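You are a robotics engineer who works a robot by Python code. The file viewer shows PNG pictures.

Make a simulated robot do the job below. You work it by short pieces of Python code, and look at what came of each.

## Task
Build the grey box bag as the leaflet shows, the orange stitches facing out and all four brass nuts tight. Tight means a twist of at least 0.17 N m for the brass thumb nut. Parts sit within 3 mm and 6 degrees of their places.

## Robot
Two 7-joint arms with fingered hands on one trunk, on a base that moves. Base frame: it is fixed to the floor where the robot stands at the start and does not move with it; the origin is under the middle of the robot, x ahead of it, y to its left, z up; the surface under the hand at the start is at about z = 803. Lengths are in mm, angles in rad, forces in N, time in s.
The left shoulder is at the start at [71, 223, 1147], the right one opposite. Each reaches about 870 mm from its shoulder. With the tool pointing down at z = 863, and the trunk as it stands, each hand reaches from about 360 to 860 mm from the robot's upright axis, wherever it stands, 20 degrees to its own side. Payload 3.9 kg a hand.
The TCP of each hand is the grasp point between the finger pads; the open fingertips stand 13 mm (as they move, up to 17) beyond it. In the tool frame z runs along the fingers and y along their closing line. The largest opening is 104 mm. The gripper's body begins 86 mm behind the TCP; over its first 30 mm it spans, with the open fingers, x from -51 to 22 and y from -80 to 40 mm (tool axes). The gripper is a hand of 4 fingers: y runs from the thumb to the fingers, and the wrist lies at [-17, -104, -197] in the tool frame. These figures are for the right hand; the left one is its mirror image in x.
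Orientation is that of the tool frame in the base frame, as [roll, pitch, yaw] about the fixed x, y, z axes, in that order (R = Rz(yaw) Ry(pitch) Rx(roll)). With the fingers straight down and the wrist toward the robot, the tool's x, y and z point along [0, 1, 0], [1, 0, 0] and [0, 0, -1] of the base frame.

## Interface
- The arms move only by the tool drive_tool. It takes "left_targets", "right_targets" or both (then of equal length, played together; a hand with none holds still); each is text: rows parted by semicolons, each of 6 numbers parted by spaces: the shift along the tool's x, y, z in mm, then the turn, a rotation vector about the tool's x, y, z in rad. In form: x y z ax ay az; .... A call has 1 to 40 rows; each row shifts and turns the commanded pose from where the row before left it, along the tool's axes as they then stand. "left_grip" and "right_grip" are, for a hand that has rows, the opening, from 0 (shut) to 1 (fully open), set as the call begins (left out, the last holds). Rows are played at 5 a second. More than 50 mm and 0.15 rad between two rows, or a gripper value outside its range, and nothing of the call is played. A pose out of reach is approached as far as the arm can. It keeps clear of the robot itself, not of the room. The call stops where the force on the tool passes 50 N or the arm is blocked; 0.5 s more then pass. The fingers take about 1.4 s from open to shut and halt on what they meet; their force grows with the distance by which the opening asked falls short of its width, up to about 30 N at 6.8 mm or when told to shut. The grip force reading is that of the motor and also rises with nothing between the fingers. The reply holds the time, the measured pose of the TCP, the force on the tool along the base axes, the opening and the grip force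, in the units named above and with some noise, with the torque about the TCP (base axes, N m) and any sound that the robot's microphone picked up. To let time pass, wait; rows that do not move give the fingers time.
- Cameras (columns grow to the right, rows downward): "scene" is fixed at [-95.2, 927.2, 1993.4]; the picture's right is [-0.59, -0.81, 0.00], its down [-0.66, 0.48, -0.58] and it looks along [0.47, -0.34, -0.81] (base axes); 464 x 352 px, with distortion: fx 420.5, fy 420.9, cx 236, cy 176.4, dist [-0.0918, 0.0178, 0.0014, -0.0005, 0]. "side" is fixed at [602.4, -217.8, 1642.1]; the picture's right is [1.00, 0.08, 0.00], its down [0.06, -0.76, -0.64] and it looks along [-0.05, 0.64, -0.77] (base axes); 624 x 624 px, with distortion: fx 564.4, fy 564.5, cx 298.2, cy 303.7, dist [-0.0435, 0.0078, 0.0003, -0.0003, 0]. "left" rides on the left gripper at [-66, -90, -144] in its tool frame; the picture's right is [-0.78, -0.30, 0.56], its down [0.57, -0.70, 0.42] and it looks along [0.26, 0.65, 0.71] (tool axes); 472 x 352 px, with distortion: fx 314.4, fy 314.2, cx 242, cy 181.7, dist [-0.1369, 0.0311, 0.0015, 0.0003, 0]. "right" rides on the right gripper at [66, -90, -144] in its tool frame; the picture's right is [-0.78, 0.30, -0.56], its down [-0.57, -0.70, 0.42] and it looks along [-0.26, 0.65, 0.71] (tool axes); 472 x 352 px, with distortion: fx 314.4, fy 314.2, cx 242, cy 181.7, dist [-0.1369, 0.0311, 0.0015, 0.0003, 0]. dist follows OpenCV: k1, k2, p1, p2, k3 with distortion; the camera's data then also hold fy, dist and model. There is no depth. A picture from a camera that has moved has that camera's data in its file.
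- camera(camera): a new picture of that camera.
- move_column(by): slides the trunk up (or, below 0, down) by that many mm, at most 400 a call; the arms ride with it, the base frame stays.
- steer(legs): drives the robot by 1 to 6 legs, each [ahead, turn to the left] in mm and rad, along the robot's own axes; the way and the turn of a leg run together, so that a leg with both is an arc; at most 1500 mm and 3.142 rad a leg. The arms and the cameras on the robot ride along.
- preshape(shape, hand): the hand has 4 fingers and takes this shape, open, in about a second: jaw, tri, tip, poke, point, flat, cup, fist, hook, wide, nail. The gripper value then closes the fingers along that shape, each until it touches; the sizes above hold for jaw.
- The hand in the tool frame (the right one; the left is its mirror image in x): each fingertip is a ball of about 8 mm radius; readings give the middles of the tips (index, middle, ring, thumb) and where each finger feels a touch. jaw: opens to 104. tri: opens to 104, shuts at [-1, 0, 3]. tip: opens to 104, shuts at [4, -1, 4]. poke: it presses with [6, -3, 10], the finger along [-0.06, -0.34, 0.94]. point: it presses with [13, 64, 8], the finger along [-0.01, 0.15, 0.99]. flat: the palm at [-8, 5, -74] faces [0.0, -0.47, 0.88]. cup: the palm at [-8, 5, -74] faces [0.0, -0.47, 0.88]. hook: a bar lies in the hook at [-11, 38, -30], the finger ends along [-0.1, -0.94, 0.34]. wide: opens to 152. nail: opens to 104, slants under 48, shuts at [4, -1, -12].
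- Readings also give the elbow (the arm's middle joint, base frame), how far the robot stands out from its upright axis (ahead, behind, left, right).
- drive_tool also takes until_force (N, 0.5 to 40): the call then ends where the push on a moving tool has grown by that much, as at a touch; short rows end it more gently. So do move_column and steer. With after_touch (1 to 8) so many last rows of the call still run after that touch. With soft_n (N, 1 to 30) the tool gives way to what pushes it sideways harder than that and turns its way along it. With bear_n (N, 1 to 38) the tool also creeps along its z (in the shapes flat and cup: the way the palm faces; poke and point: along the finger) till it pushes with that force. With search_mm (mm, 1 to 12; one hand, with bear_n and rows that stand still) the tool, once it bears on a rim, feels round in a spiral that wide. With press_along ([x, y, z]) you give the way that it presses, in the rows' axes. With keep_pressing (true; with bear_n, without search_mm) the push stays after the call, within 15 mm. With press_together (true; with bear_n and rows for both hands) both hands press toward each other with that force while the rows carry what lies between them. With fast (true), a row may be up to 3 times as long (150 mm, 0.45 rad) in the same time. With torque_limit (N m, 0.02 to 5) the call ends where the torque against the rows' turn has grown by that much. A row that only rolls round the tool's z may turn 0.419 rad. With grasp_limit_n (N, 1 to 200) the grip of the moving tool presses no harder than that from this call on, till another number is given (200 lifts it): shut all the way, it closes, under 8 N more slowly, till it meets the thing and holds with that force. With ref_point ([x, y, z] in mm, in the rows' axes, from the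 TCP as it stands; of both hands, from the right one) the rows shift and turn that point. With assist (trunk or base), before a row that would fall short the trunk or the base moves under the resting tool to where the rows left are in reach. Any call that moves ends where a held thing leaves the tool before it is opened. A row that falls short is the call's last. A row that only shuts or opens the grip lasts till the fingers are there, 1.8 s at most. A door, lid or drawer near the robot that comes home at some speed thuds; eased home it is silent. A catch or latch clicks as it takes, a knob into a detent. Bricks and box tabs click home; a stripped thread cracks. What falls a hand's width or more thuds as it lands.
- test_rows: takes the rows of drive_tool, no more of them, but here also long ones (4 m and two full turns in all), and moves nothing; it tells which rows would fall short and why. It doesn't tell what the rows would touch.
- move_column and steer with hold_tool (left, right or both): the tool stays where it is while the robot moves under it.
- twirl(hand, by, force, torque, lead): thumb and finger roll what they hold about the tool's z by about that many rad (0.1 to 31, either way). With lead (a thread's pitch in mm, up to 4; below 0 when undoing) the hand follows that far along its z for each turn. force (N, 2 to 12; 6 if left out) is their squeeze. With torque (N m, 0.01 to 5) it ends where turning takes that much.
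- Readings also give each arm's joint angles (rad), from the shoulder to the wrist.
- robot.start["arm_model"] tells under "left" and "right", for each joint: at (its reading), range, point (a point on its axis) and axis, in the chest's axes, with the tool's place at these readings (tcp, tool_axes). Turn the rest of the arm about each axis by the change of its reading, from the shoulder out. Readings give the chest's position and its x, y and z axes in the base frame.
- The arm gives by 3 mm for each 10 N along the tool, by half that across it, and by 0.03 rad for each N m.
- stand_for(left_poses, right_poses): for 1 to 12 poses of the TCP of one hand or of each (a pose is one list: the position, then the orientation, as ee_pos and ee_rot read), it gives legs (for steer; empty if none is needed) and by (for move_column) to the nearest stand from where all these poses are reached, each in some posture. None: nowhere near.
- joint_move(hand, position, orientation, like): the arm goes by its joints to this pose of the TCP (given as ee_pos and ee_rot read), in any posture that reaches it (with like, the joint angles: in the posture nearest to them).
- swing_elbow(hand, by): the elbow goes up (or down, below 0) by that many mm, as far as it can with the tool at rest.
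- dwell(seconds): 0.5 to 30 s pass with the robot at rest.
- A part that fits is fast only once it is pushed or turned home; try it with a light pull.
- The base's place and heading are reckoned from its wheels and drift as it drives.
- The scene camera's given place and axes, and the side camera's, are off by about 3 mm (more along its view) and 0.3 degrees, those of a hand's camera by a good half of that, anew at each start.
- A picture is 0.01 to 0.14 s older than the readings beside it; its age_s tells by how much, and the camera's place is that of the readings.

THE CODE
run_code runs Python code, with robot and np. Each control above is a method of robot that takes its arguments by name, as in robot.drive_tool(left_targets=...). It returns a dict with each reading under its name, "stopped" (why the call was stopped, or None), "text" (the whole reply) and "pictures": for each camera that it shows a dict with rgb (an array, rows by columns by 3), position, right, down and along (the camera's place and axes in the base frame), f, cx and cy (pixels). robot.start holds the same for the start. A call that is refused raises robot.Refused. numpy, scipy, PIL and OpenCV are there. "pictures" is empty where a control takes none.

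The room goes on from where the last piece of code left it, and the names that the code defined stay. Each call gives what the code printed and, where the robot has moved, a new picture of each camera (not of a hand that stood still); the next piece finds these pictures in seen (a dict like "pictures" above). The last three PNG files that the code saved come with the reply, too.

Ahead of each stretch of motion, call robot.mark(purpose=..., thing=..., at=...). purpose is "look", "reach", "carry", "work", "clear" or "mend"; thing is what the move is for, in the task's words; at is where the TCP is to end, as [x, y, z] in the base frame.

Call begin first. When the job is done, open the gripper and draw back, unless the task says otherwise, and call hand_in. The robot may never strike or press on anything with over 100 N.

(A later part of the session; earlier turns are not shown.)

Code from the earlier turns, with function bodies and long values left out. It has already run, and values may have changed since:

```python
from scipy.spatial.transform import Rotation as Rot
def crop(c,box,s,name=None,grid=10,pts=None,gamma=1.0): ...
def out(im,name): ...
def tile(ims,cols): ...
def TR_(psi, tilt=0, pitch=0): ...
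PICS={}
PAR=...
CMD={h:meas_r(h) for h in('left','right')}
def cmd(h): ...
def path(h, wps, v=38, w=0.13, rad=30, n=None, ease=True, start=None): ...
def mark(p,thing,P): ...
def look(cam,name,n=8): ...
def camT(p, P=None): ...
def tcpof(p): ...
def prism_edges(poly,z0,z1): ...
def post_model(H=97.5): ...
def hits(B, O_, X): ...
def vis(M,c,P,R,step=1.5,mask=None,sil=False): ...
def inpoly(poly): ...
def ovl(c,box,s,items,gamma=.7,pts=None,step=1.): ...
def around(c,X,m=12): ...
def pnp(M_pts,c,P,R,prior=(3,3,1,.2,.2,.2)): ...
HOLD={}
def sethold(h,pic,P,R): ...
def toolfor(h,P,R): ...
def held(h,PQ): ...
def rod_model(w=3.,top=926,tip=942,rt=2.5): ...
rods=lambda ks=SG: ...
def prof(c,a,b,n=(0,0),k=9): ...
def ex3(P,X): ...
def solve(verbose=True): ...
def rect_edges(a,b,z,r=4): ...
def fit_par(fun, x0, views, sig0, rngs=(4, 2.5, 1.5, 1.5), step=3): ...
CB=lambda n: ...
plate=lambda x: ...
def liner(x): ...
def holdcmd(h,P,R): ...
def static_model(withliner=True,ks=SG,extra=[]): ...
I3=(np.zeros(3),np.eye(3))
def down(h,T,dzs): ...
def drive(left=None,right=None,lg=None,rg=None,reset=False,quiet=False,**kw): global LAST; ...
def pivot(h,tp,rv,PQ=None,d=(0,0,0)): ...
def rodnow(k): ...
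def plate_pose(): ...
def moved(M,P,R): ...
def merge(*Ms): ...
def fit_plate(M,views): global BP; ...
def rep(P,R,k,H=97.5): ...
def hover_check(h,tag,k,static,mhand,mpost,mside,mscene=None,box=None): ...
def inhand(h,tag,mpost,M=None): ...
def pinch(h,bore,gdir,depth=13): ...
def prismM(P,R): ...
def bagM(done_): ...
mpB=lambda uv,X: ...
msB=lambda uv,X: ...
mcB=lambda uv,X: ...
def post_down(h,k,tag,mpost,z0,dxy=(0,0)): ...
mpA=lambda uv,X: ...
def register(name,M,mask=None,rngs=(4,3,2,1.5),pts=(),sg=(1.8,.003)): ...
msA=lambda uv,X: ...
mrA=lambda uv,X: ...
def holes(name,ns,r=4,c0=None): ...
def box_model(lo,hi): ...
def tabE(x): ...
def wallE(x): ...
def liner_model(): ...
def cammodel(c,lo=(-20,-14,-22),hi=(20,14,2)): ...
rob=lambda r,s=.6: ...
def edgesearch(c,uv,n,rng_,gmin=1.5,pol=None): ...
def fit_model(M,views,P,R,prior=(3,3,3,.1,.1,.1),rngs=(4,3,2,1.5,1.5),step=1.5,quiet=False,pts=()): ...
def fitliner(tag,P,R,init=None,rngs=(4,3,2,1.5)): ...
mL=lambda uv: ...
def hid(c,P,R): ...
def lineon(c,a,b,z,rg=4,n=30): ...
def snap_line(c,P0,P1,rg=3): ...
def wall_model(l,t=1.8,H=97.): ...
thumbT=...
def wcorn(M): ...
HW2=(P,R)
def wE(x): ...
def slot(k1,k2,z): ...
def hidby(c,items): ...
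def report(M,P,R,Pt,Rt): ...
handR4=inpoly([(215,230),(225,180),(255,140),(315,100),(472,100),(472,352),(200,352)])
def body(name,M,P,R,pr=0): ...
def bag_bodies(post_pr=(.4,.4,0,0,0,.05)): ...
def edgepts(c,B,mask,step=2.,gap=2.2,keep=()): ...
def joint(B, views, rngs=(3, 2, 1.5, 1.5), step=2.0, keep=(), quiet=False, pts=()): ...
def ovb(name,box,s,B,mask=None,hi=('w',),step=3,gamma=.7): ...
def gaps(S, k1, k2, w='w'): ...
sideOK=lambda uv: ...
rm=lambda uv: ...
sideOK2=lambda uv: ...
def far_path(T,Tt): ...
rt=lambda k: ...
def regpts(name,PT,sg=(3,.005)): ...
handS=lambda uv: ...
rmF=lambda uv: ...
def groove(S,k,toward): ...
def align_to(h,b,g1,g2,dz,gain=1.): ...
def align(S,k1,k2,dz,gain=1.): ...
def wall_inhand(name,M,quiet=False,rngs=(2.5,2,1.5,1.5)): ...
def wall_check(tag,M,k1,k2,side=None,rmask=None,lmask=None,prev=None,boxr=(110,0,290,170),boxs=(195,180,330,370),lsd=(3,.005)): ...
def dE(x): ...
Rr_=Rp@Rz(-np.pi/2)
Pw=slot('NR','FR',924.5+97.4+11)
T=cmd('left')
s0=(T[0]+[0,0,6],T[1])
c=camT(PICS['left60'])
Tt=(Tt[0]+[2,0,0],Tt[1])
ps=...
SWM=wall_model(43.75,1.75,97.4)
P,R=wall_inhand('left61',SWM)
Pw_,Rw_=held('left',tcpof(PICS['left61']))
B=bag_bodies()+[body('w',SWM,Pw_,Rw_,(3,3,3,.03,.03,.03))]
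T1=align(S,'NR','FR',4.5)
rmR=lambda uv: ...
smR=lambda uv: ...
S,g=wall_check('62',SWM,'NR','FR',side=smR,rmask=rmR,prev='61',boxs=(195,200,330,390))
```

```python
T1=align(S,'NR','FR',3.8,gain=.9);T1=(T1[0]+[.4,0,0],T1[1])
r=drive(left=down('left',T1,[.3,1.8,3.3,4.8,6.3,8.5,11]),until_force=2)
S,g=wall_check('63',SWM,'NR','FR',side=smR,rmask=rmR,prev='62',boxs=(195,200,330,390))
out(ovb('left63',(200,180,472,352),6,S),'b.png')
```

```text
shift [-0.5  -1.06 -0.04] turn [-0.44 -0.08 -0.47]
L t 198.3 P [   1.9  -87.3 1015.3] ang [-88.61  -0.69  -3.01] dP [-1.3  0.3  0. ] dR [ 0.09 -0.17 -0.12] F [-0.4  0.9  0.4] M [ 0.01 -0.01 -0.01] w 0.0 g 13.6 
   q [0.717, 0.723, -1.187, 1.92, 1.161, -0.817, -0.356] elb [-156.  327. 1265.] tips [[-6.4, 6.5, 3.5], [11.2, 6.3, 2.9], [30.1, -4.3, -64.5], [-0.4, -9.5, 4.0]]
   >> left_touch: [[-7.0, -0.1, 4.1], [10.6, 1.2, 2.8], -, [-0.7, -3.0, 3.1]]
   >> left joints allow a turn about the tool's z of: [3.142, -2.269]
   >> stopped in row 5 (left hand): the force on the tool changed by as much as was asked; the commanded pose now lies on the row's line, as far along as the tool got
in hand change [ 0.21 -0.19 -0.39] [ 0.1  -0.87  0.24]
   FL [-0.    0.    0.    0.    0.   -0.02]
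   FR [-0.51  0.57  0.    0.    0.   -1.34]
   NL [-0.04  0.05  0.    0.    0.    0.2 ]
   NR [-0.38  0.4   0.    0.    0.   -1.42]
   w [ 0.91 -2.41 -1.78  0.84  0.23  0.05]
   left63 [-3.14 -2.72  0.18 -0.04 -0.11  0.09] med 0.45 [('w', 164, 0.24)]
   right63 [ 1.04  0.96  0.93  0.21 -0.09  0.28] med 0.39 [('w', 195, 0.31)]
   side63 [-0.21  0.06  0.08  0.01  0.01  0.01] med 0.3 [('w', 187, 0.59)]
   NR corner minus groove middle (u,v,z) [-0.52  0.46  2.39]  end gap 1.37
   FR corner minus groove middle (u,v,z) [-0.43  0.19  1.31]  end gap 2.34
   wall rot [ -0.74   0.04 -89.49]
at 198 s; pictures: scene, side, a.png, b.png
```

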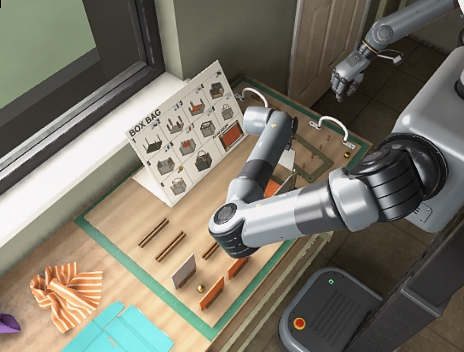

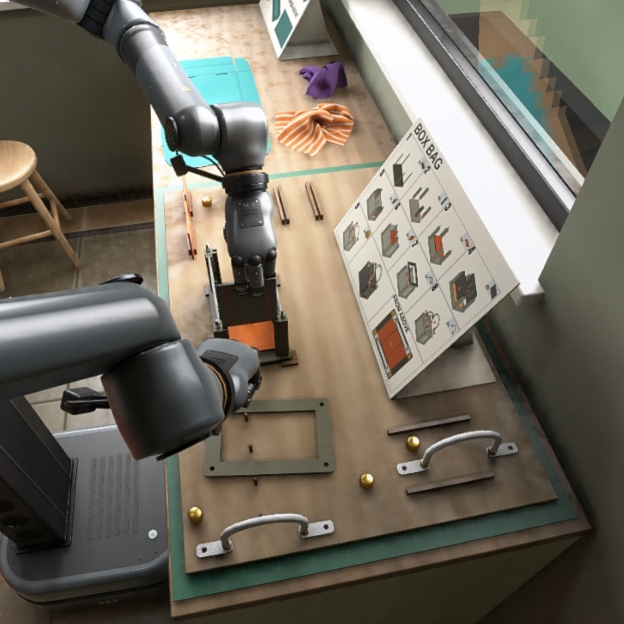

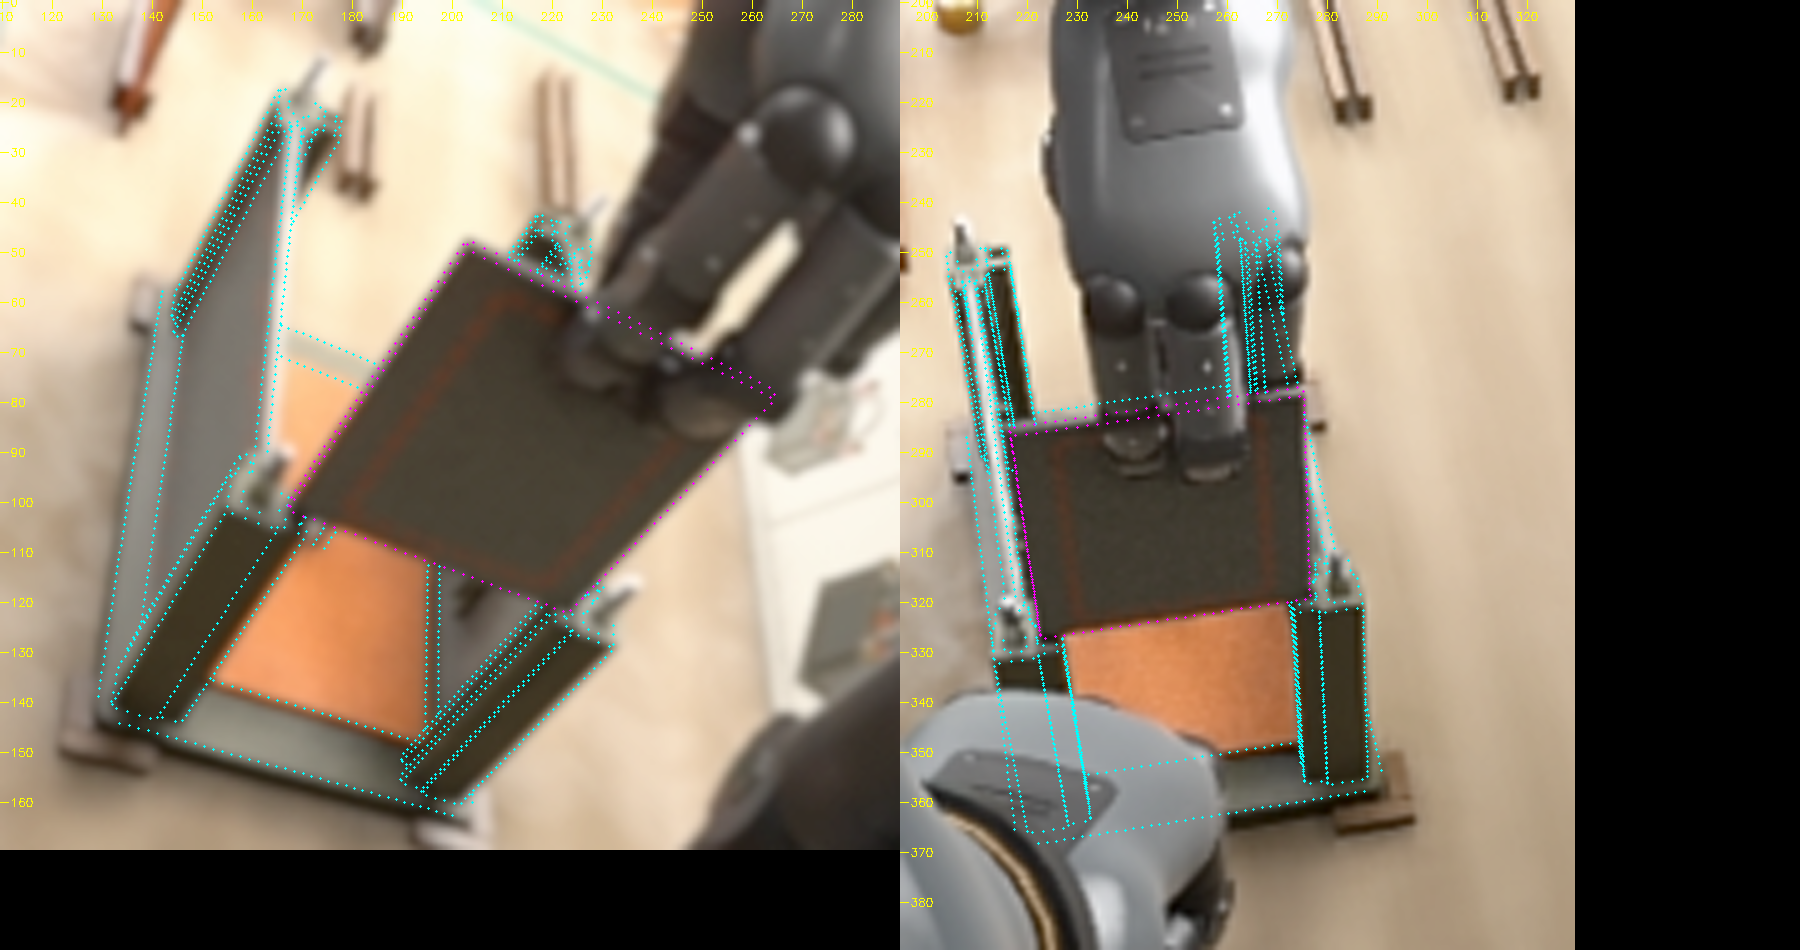

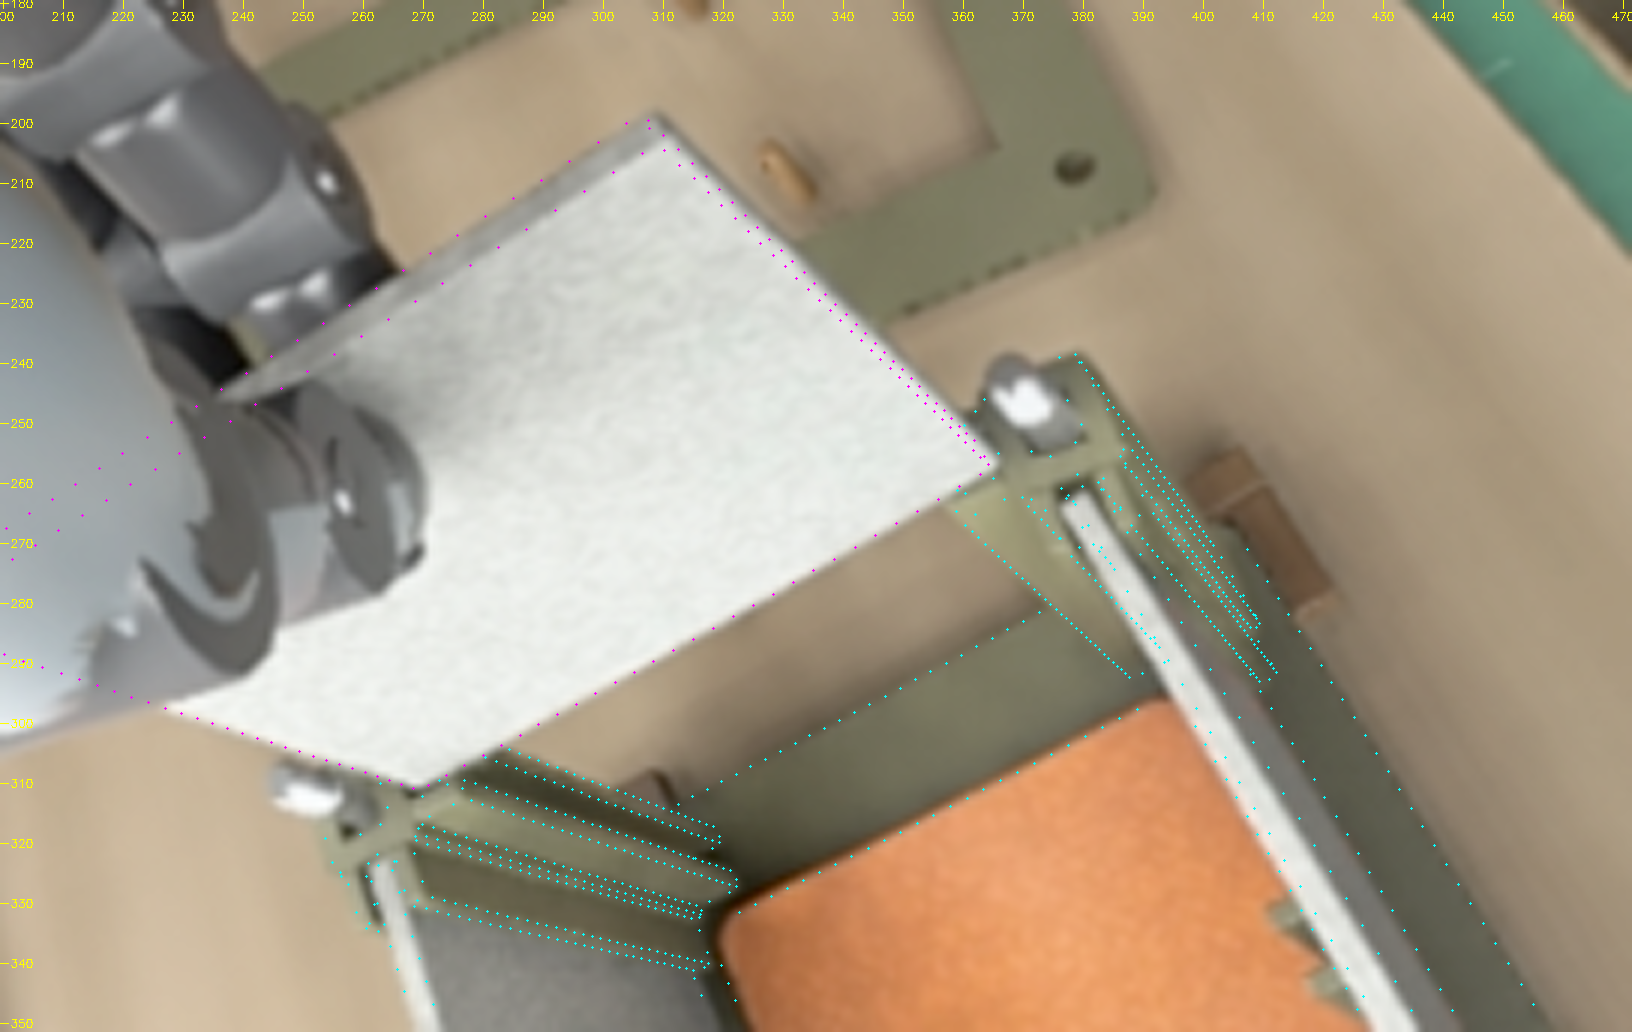

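```python
def zoom(name,box,s,gamma=1.,stretch=True):
    c=PICS[name];f=c['rgbf'][box[1]:box[3],box[0]:box[2]].astype(np.float32)
    if stretch:lo,hi=np.percentile(f,[.5,99.5]);f=np.clip((f-lo)/(hi-lo),0,1)*255
    d=dict(c);d['rgb']=c['rgb'].copy();d['rgb'][box[1]:box[3],box[0]:box[2]]=f.astype(np.uint8);return crop(d,box,s,gamma=gamma)
out(tile([zoom('left61',(345,235,395,285),12,.8),zoom('left62',(345,235,395,285),12,.8),zoom('left63',(345,235,395,285),12,.8),zoom('left61',(245,295,295,345),12,.8),zoom('left62',(245,295,295,345),12,.8),zoom('left63',(245,295,295,345),12,.8)],3),'a.png')
out(tile([zoom('side61',(208,305,238,335),16,.6),zoom('side63',(208,305,238,335),16,.6),zoom('side61',(262,300,292,330),16,.6),zoom('side63',(262,300,292,330),16,.6),zoom('right61',(152,85,182,115),16,.6),zoom('right63',(152,85,182,115),16,.6),zoom('right61',(210,105,240,135),16,.6),zoom('right63',(210,105,240,135),16,.6)],4),'b.png')
```

```text
at 198 s; pictures: a.png, b.png
```

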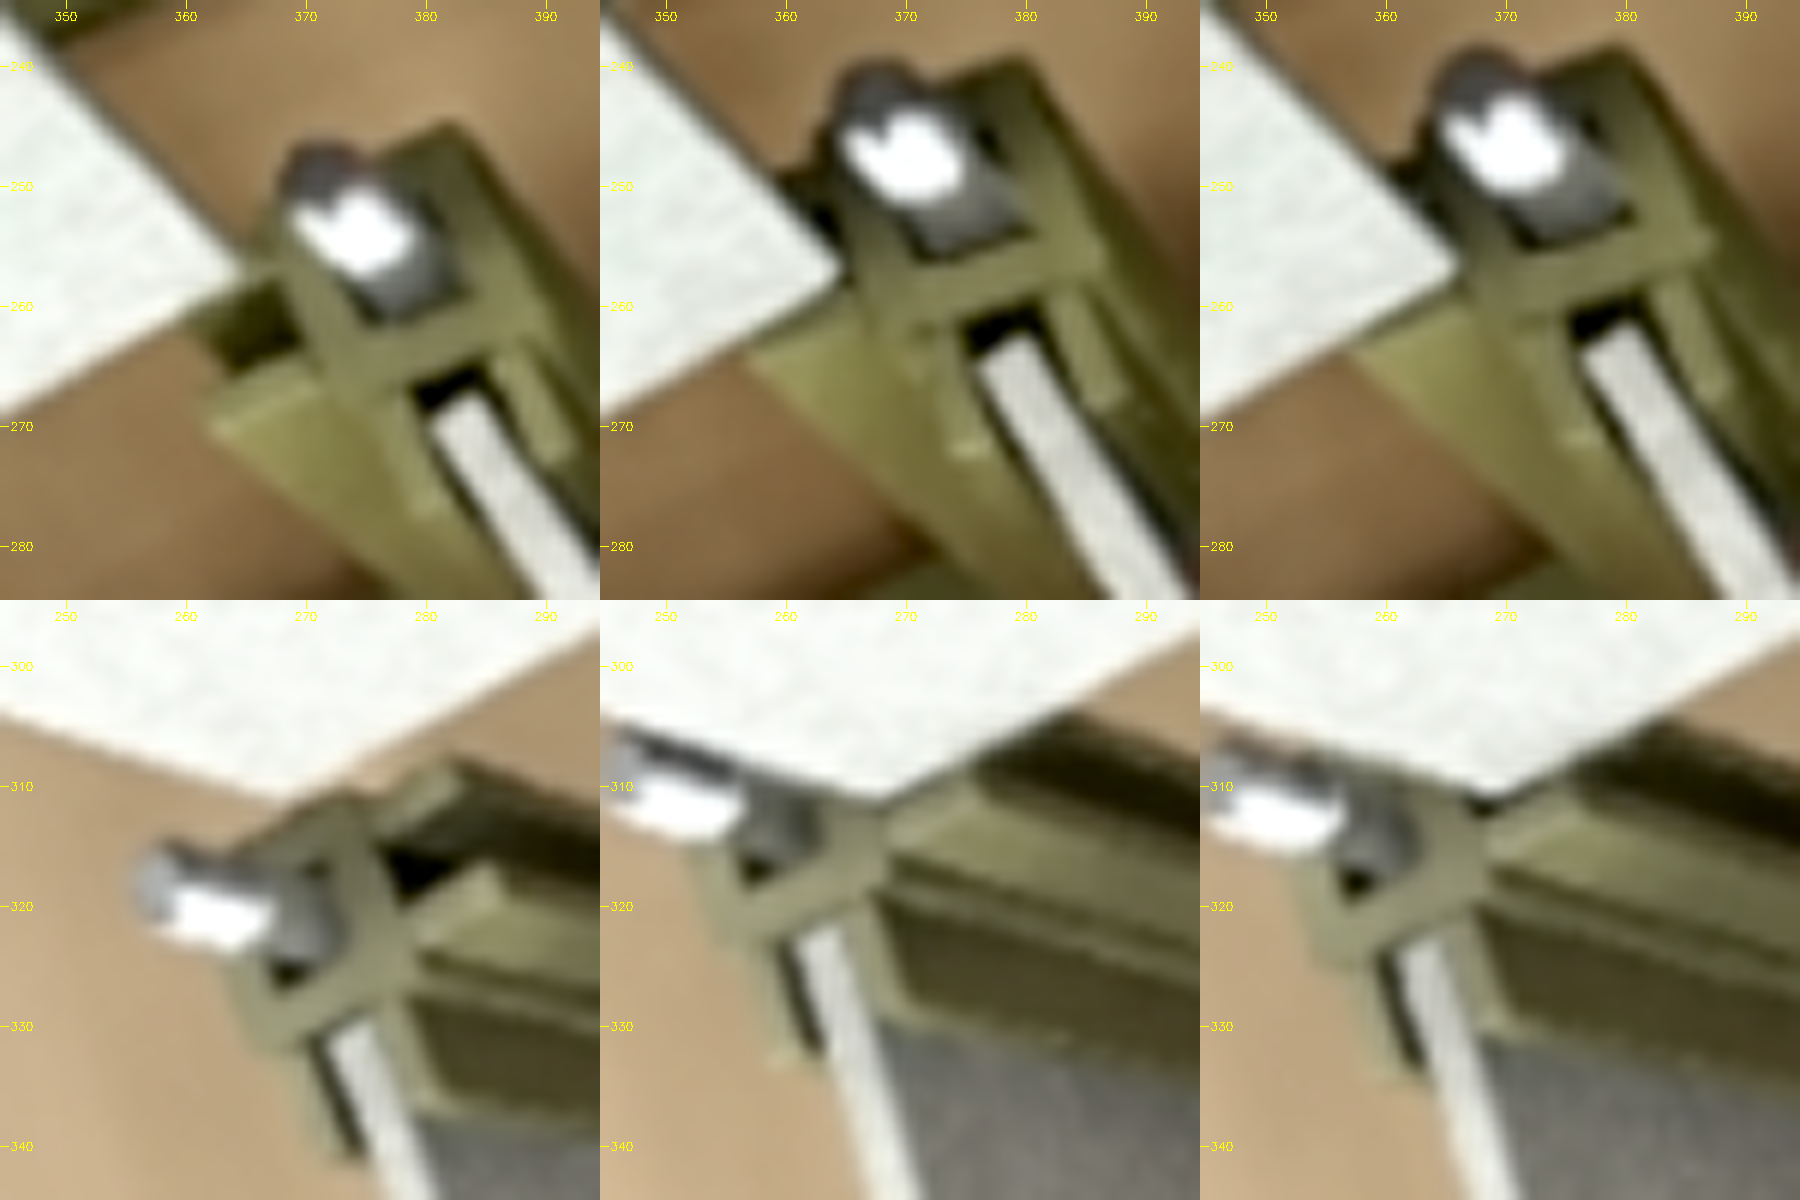

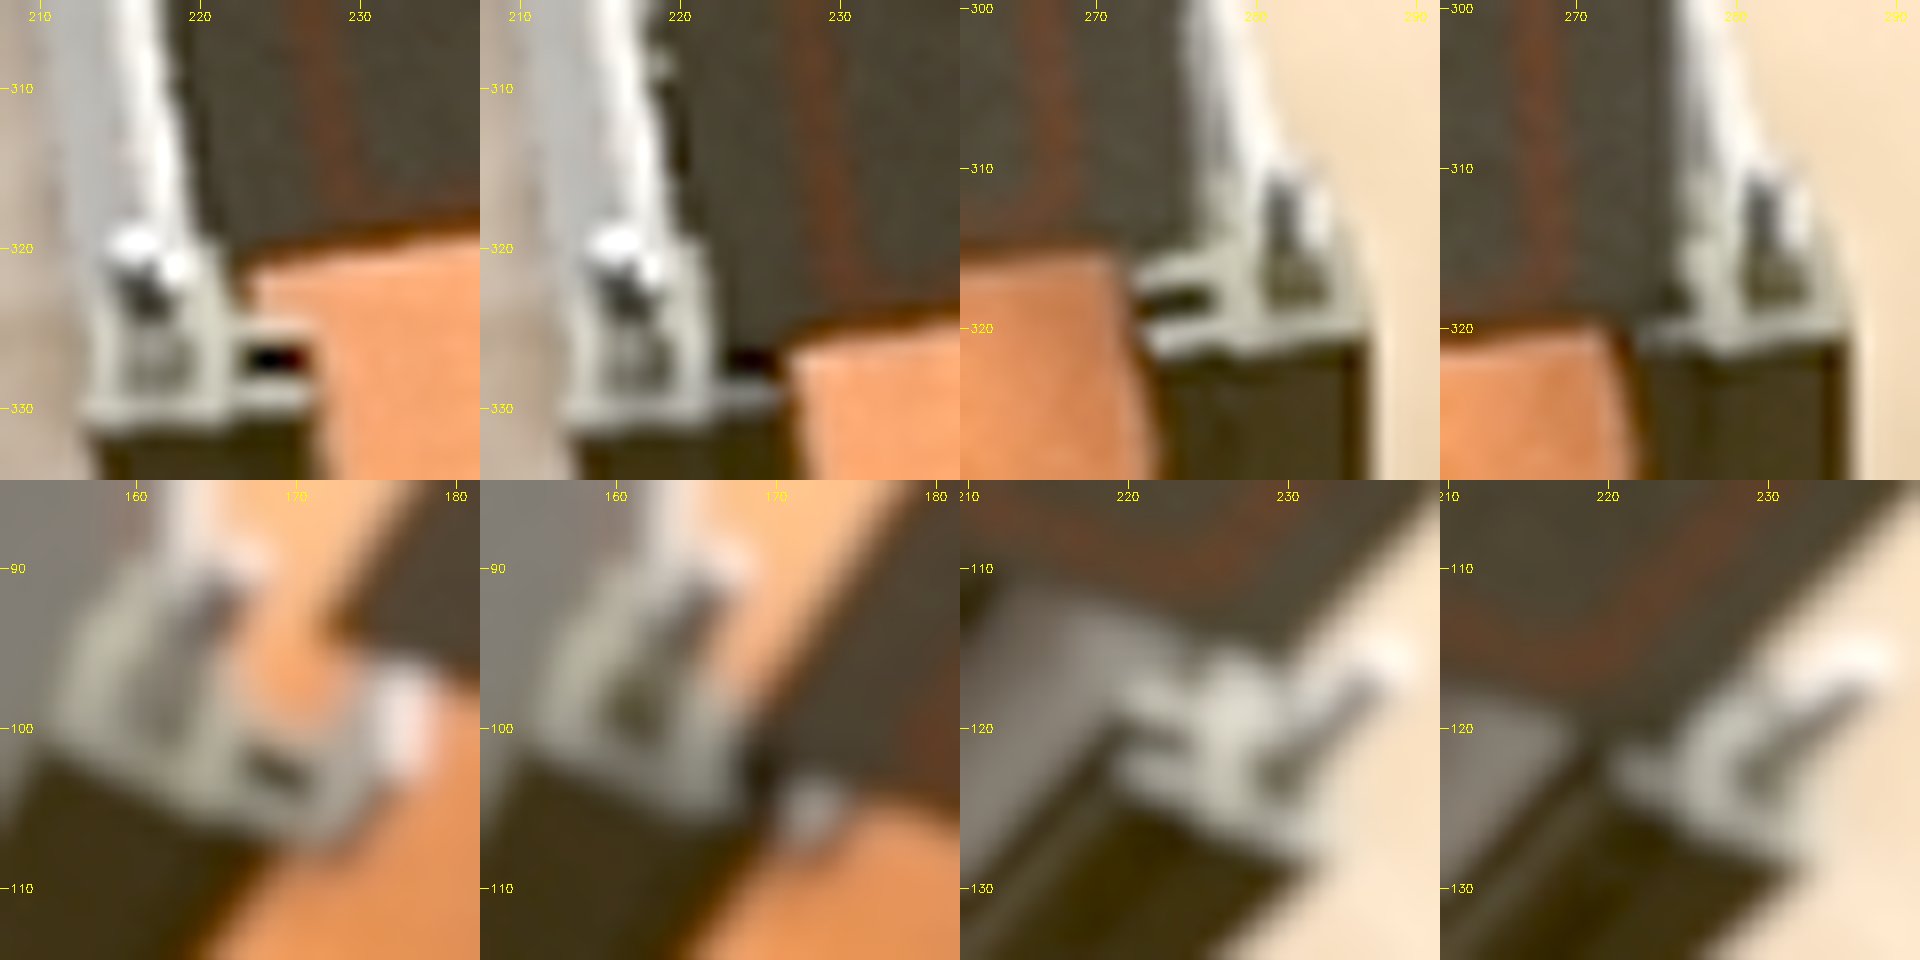

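```python
T=cmd('left');tp=HOLD['left'][0]+HOLD['left'][1]@[0,0,-97.4]
T1=pivot('left',tp,(0,-.5,.55),T,(.6,-.8,0))
r=drive(left=down('left',T1,[-.6,0,1.5,3,4.5,6.5,9]),until_force=2)
S,g=wall_check('64',SWM,'NR','FR',side=smR,rmask=rmR,prev='63',boxs=(195,200,330,390))
out(tile([zoom('left64',(345,230,395,280),12,.8),zoom('left64',(235,290,285,340),12,.8)],2),'b.png')
```

```text
L t 199.7 P [   0.7  -88.9 1015.9] ang [-88.14   0.06  -3.13] dP [-2.4 -0.5  0. ] dR [ 0.   -0.42 -0.16] F [0.9 0.9 0.4] M [0.02 0.03 0.02] w 0.0 g 13.6 
   q [0.71, 0.721, -1.189, 1.927, 1.126, -0.81, -0.335] elb [-160.  328. 1268.] tips [[-6.8, 4.8, 3.7], [10.4, 7.3, 2.4], [30.1, -4.3, -64.5], [0.9, -9.2, 2.9]]
   >> left_touch: [[-7.2, 0.6, 3.6], [11.1, 1.4, 3.6], -, [0.5, -2.9, 3.5]]
   >> left joints allow a turn about the tool's z of: [3.142, -2.269]
   >> stopped in row 5 (left hand): the force on the tool changed by as much as was asked; the commanded pose now lies on the row's line, as far along as the tool got
in hand change [ 0.24  0.15 -0.12] [ 1.17 -0.83  0.7 ]
   FL [-0.    0.    0.    0.    0.   -0.02]
   FR [-0.72  0.49  0.    0.    0.    0.64]
   NL [-0.11  0.05  0.    0.    0.    0.23]
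   NR [-0.97  0.23  0.    0.    0.   -9.36]
   w [ 0.33  0.66 -0.43  0.44  0.39  0.02]
   left64 [-3.83 -1.92 -1.38 -0.14 -0.06  0.4 ] med 0.33 [('w', 166, 0.18)]
   right64 [-1.95  0.54  0.58  0.27 -0.25  0.05] med 0.37 [('w', 199, 0.38)]
   side64 [-0.24  0.04  0.03  0.    0.01  0.01] med 0.32 [('w', 188, 0.86)]
   NR corner minus groove middle (u,v,z) [-1.25  2.31  2.24]  end gap 0.32
   FR corner minus groove middle (u,v,z) [-1.7   0.3   0.47]  end gap 3.60
   wall rot [ -1.21   0.85 -89.86]
at 200 s; pictures: scene, side, a.png, b.png
```

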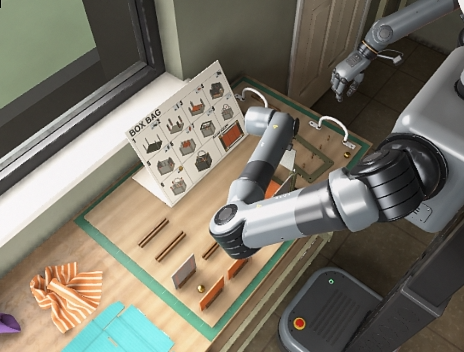

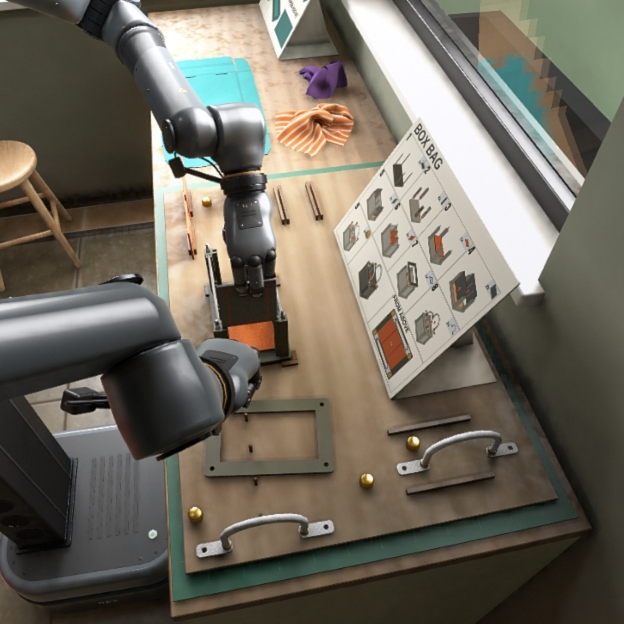

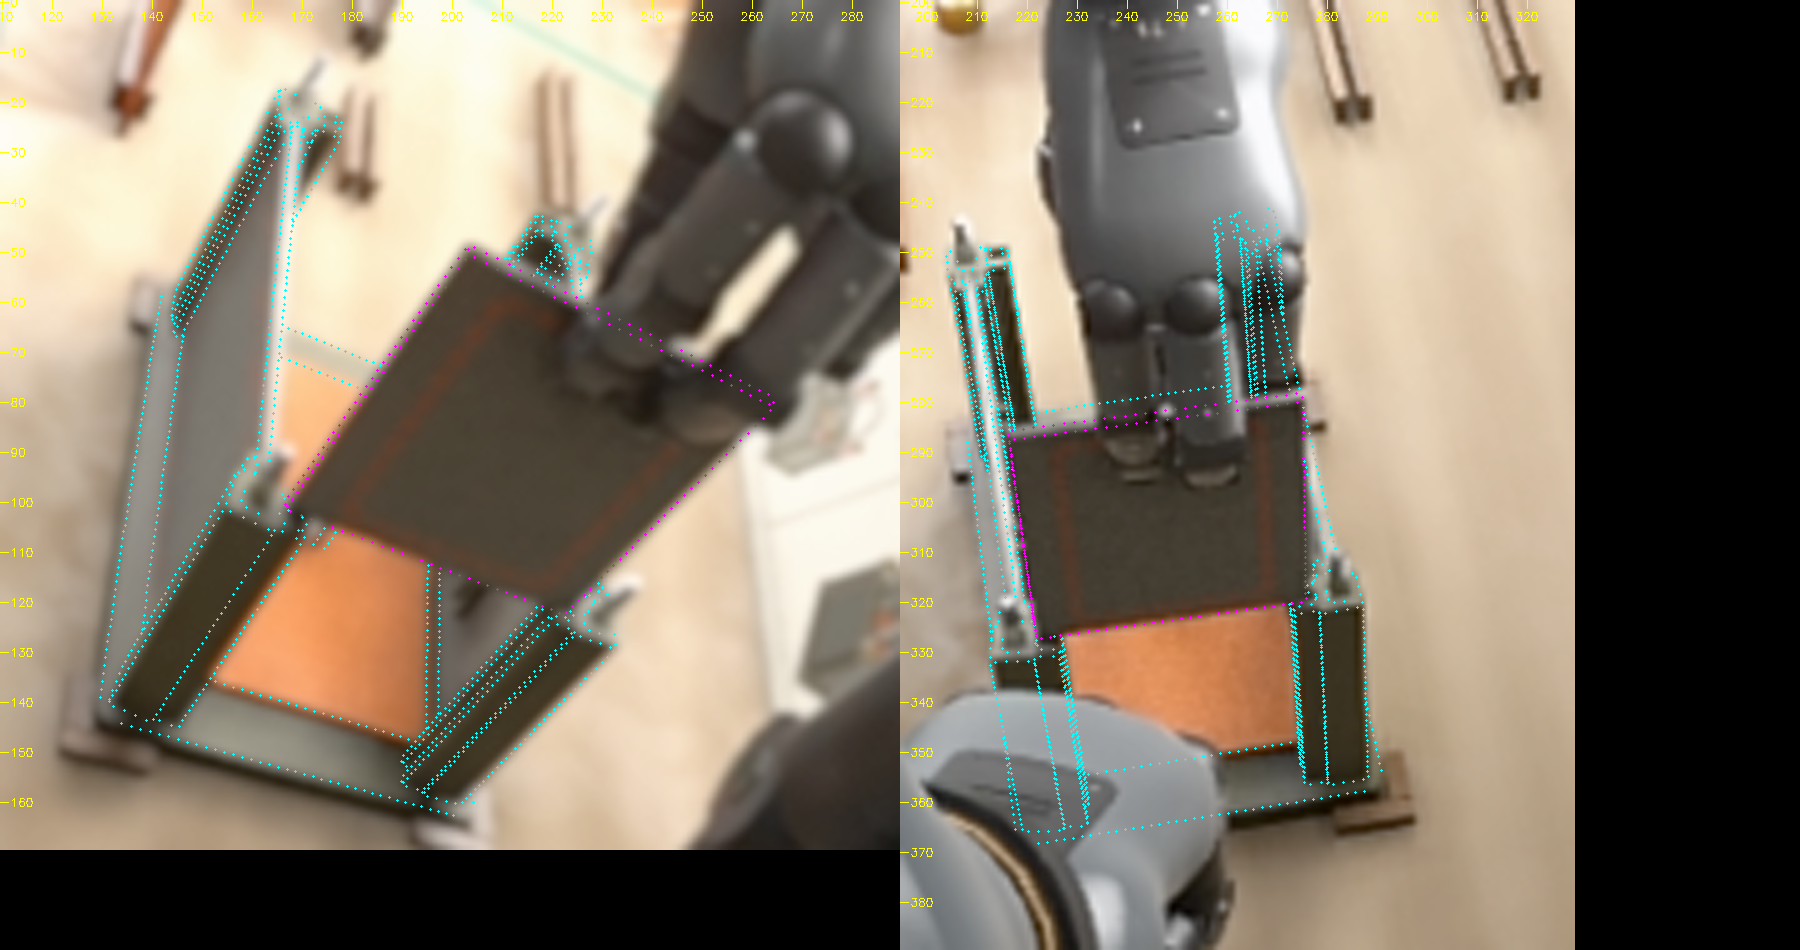

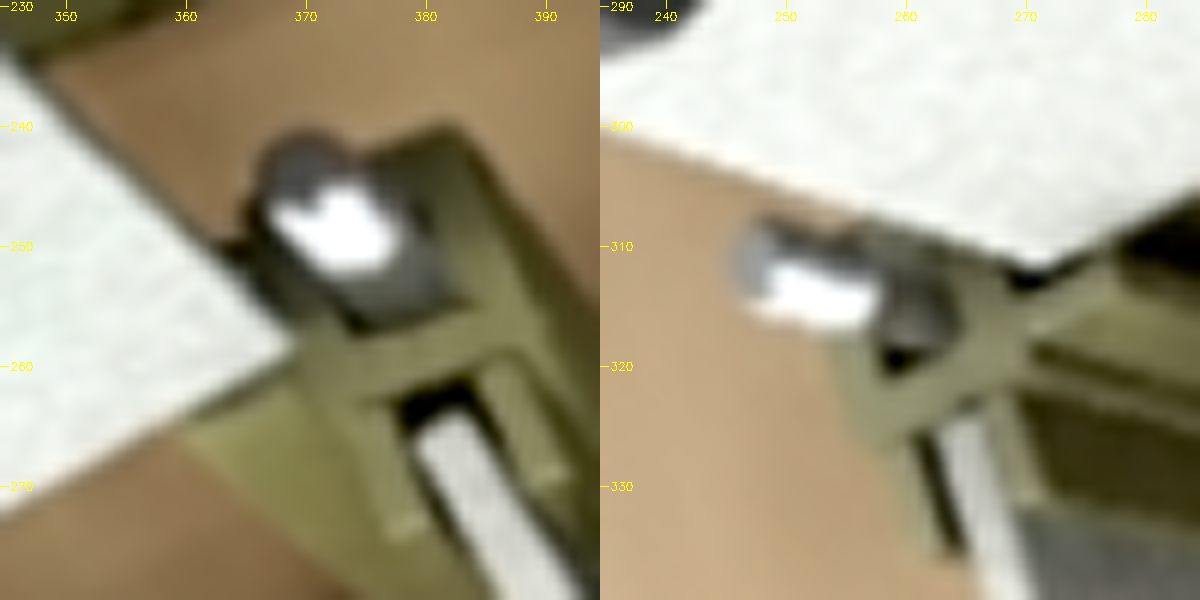

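```python
def nearE(l,H=97.4,t=1.75):return [(np.array(a,float),np.array(b,float)) for a,b in[((-t,-l+2,0),(-t,l-2,0)),((t,-l+2,0),(t,l-2,0)),((-t,-l,-2),(-t,-l,-H+2)),((-t,l,-2),(-t,l,-H+2)),((-t,-l+2,-H),(-t,l-2,-H))]]
res_={}
for n,cn in[('left61',[(311,203),(364.6,257.2),(267.5,311.3)]),('left64',[(310.5,203),(368.7,258.6),(271,311.7)])]:
    c=camT(PICS[n]);l=44.2
    P,R=pnp([(c,X,np.array(uv,float)) for X,uv in zip([(-1.75,-l,0),(-1.75,-l,-97.4),(-1.75,l,-97.4)],cn)],c,np.array([0,-2.5,-7.3]),HW2[1],prior=(1,1,1,.1,.1,.1))
    f=lambda x:[(Rot.from_rotvec(x[4:]).as_matrix()@R@a+P+x[1:4],Rot.from_rotvec(x[4:]).as_matrix()@R@b+P+x[1:4]) for a,b in nearE(x[0])]
    x=fit_par(f,[l,0,0,0,0,0,0],[(c,lambda uv,X:~thumbT(uv))],[2,2,2,2,.1,.1,.1],rngs=(1.5,1.2,1.2),step=1.5)
    res_[n]=(P+x[1:4],Rot.from_rotvec(x[4:]).as_matrix()@R);print(n,x[0],res_[n][0],np.degrees(Rot.from_matrix(TR_(0)@res_[n][1]).as_rotvec()))
out(ovl(c,(200,180,400,330),8,[(dict(B=[],E=f(x)),*I3)],step=2),'a.png')
cs=CB('side61');Pq=np.array([-3.5,-88.3,1039.7]);Rq=Rot.from_euler('xyz',[.93,.42,-91.68],degrees=True).as_matrix()
f=lambda x:[(Rq@a+Pq+[x[1],0,x[2]],Rq@b+Pq+[x[1],0,x[2]]) for a,b in[((1.75,-x[0],-3),(1.75,-x[0],-94)),((1.75,x[0],-3),(1.75,x[0],-94)),((1.75,-30,-97.4),(1.75,30,-97.4))]]
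print(fit_par(f,[44,0,0],[(cs,None)],[2,2,2],rngs=(1.5,1.5)),fit_par(f,[44,0,0],[(CB('right61'),None)],[2,2,2],rngs=(2,1.5)))
```

```text
left61 [-0.01, 0.07, -0.01, 0.0, -0.0]
left61 44.41234094926303 [-0.54 -2.57 -8.04] [ 0.4   2.93 -1.02]
   left64 [-0.04, 0.08, -0.03, -0.0, -0.01]
left64 44.47088529868828 [-0.09 -2.44 -8.16] [-1.32  4.25 -1.93]
   side61 [0.02, 0.01, 0.01]
   right61 [-0.0, 0.01, -0.03]
[44.5  -0.32 -0.05] [44.21 -0.36  0.01]
at 200 s; pictures: a.png
```

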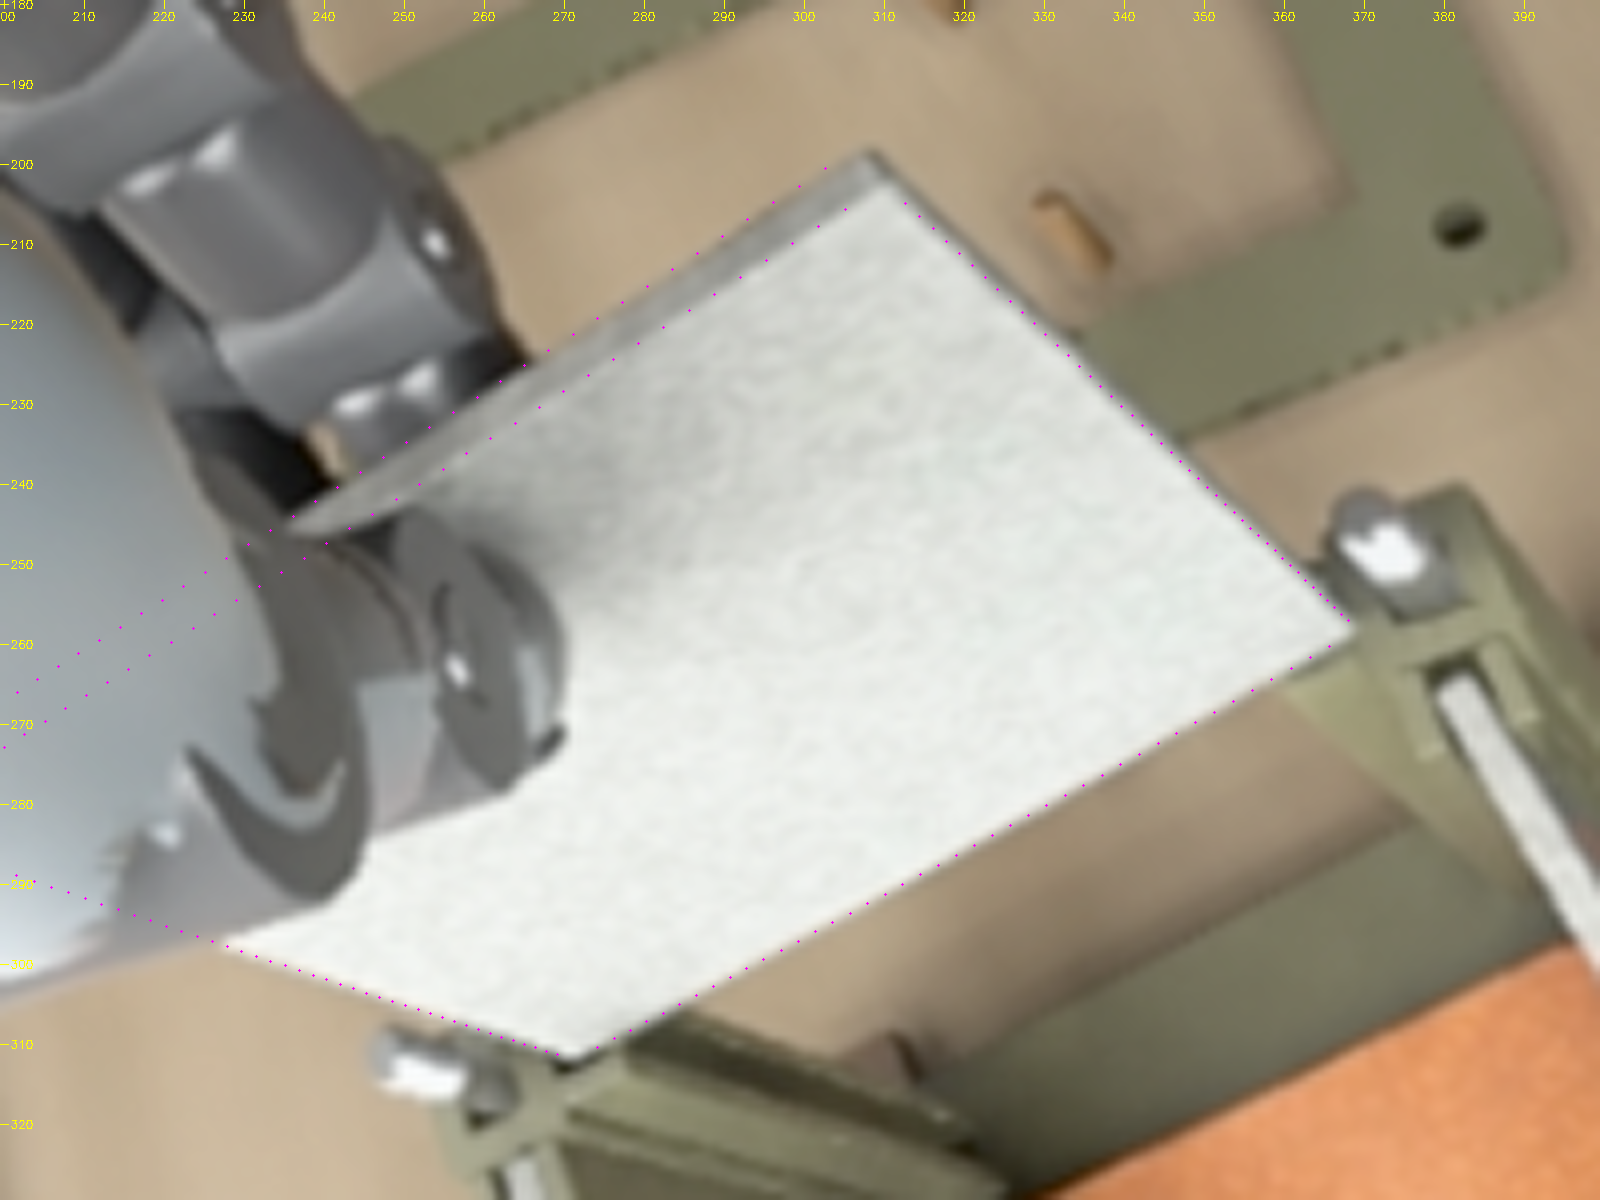

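```python
def wall_model2(l,t=1.75,H=97.4):
    M=wall_model(l,t,H);return M
SWM=wall_model(44.4,1.75,97.4)
_edgepts=edgepts
def edgepts(c,B,mask,step=2.,gap=2.2,keep=()):
    I,X,uv,n,w=_edgepts(c,B,mask,step,gap,keep)
    if c.get('cam')=='left' and gap:
        for i,b in enumerate(B):
            if b['name']=='w':
                lo,hi=b['M']['B'][0];sx=np.sign(((c['position']-b['P'])@b['R'])[0]);m=(I==i)&(np.abs(X[:,1])>hi[1]-.01)
                w=np.where(m&(X[:,0]*sx<hi[0]-.01),0,np.where(m,1,w))
    return I,X,uv,n,w
def wall_inhand(name,M,quiet=False,rngs=(2.5,2,1.5,1.2)):
    c=camT(PICS[name]);P,R=HOLD['left'];lo,hi=M['B'][0];sx=np.sign(((c['position']-P)@R)[0])
    return fit_model(M,[(c,lambda uv,X:~thumbT(uv)&~((np.abs(X[:,1])>hi[1]-.01)&(X[:,0]*sx<hi[0]-.01)),False,1)],P,R,prior=(1,1,1,.03,.03,.03),rngs=rngs,quiet=quiet)
HOLD['left']=res_['left64']
for tag in('64',):
    PAR['n:right'+tag]=PAR['n:right63'].copy()
    Pw,Rw=held('left',tcpof(PICS['left'+tag]))
    B=bag_bodies((.5,.5,.5,.004,.004,.03))+[body('w',SWM,Pw,Rw,(3,3,3,.03,.03,.03))]
    S=joint(B,[('left'+tag,lambda uv:~thumbT(uv),1,(3,.005)),('right'+tag,rmR,.8,(2,.005)),('side'+tag,smR,1.2,(.3,.0003))],keep=('w',),rngs=(2.5,2,1.5,1.2,1.2));g=gaps(S,'NR','FR')
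out(tile([ovb('left64',(345,230,395,280),12,S,step=1),ovb('left64',(235,290,285,340),12,S,step=1)],2),'a.png')
out(tile([ovb('side64',(208,305,238,335),16,S,step=1.5),ovb('side64',(262,300,292,330),16,S,step=1.5),ovb('right64',(152,85,182,115),16,S,step=1.5),ovb('right64',(210,105,240,135),16,S,step=1.5)],4),'b.png')
```

```text
FL [-0.  0.  0.  0.  0. -0.]
   FR [-0.77  0.64  0.11  0.16  0.    0.31]
   NL [-0.24  0.08  0.01  0.01 -0.04  0.23]
   NR [-0.98  0.44  0.07  0.06  0.3  -2.4 ]
   w [-0.25  0.51  0.88 -0.11 -0.15 -0.05]
   left64 [-4.17 -1.9  -1.29 -0.13 -0.15  0.45] med 0.35 [('w', 176, 0.12)]
   right64 [-1.52  0.6   0.31  0.27 -0.26  0.11] med 0.3 [('w', 173, 0.22)]
   side64 [-0.29  0.02  0.02  0.    0.01  0.01] med 0.3 [('w', 156, 0.63)]
   NR corner minus groove middle (u,v,z) [-2.32  0.69  1.99]  end gap -0.46
   FR corner minus groove middle (u,v,z) [-1.3   0.15  0.41]  end gap 3.20
   wall rot [ -1.     0.9  -89.76]
at 200 s; pictures: a.png, b.png
```

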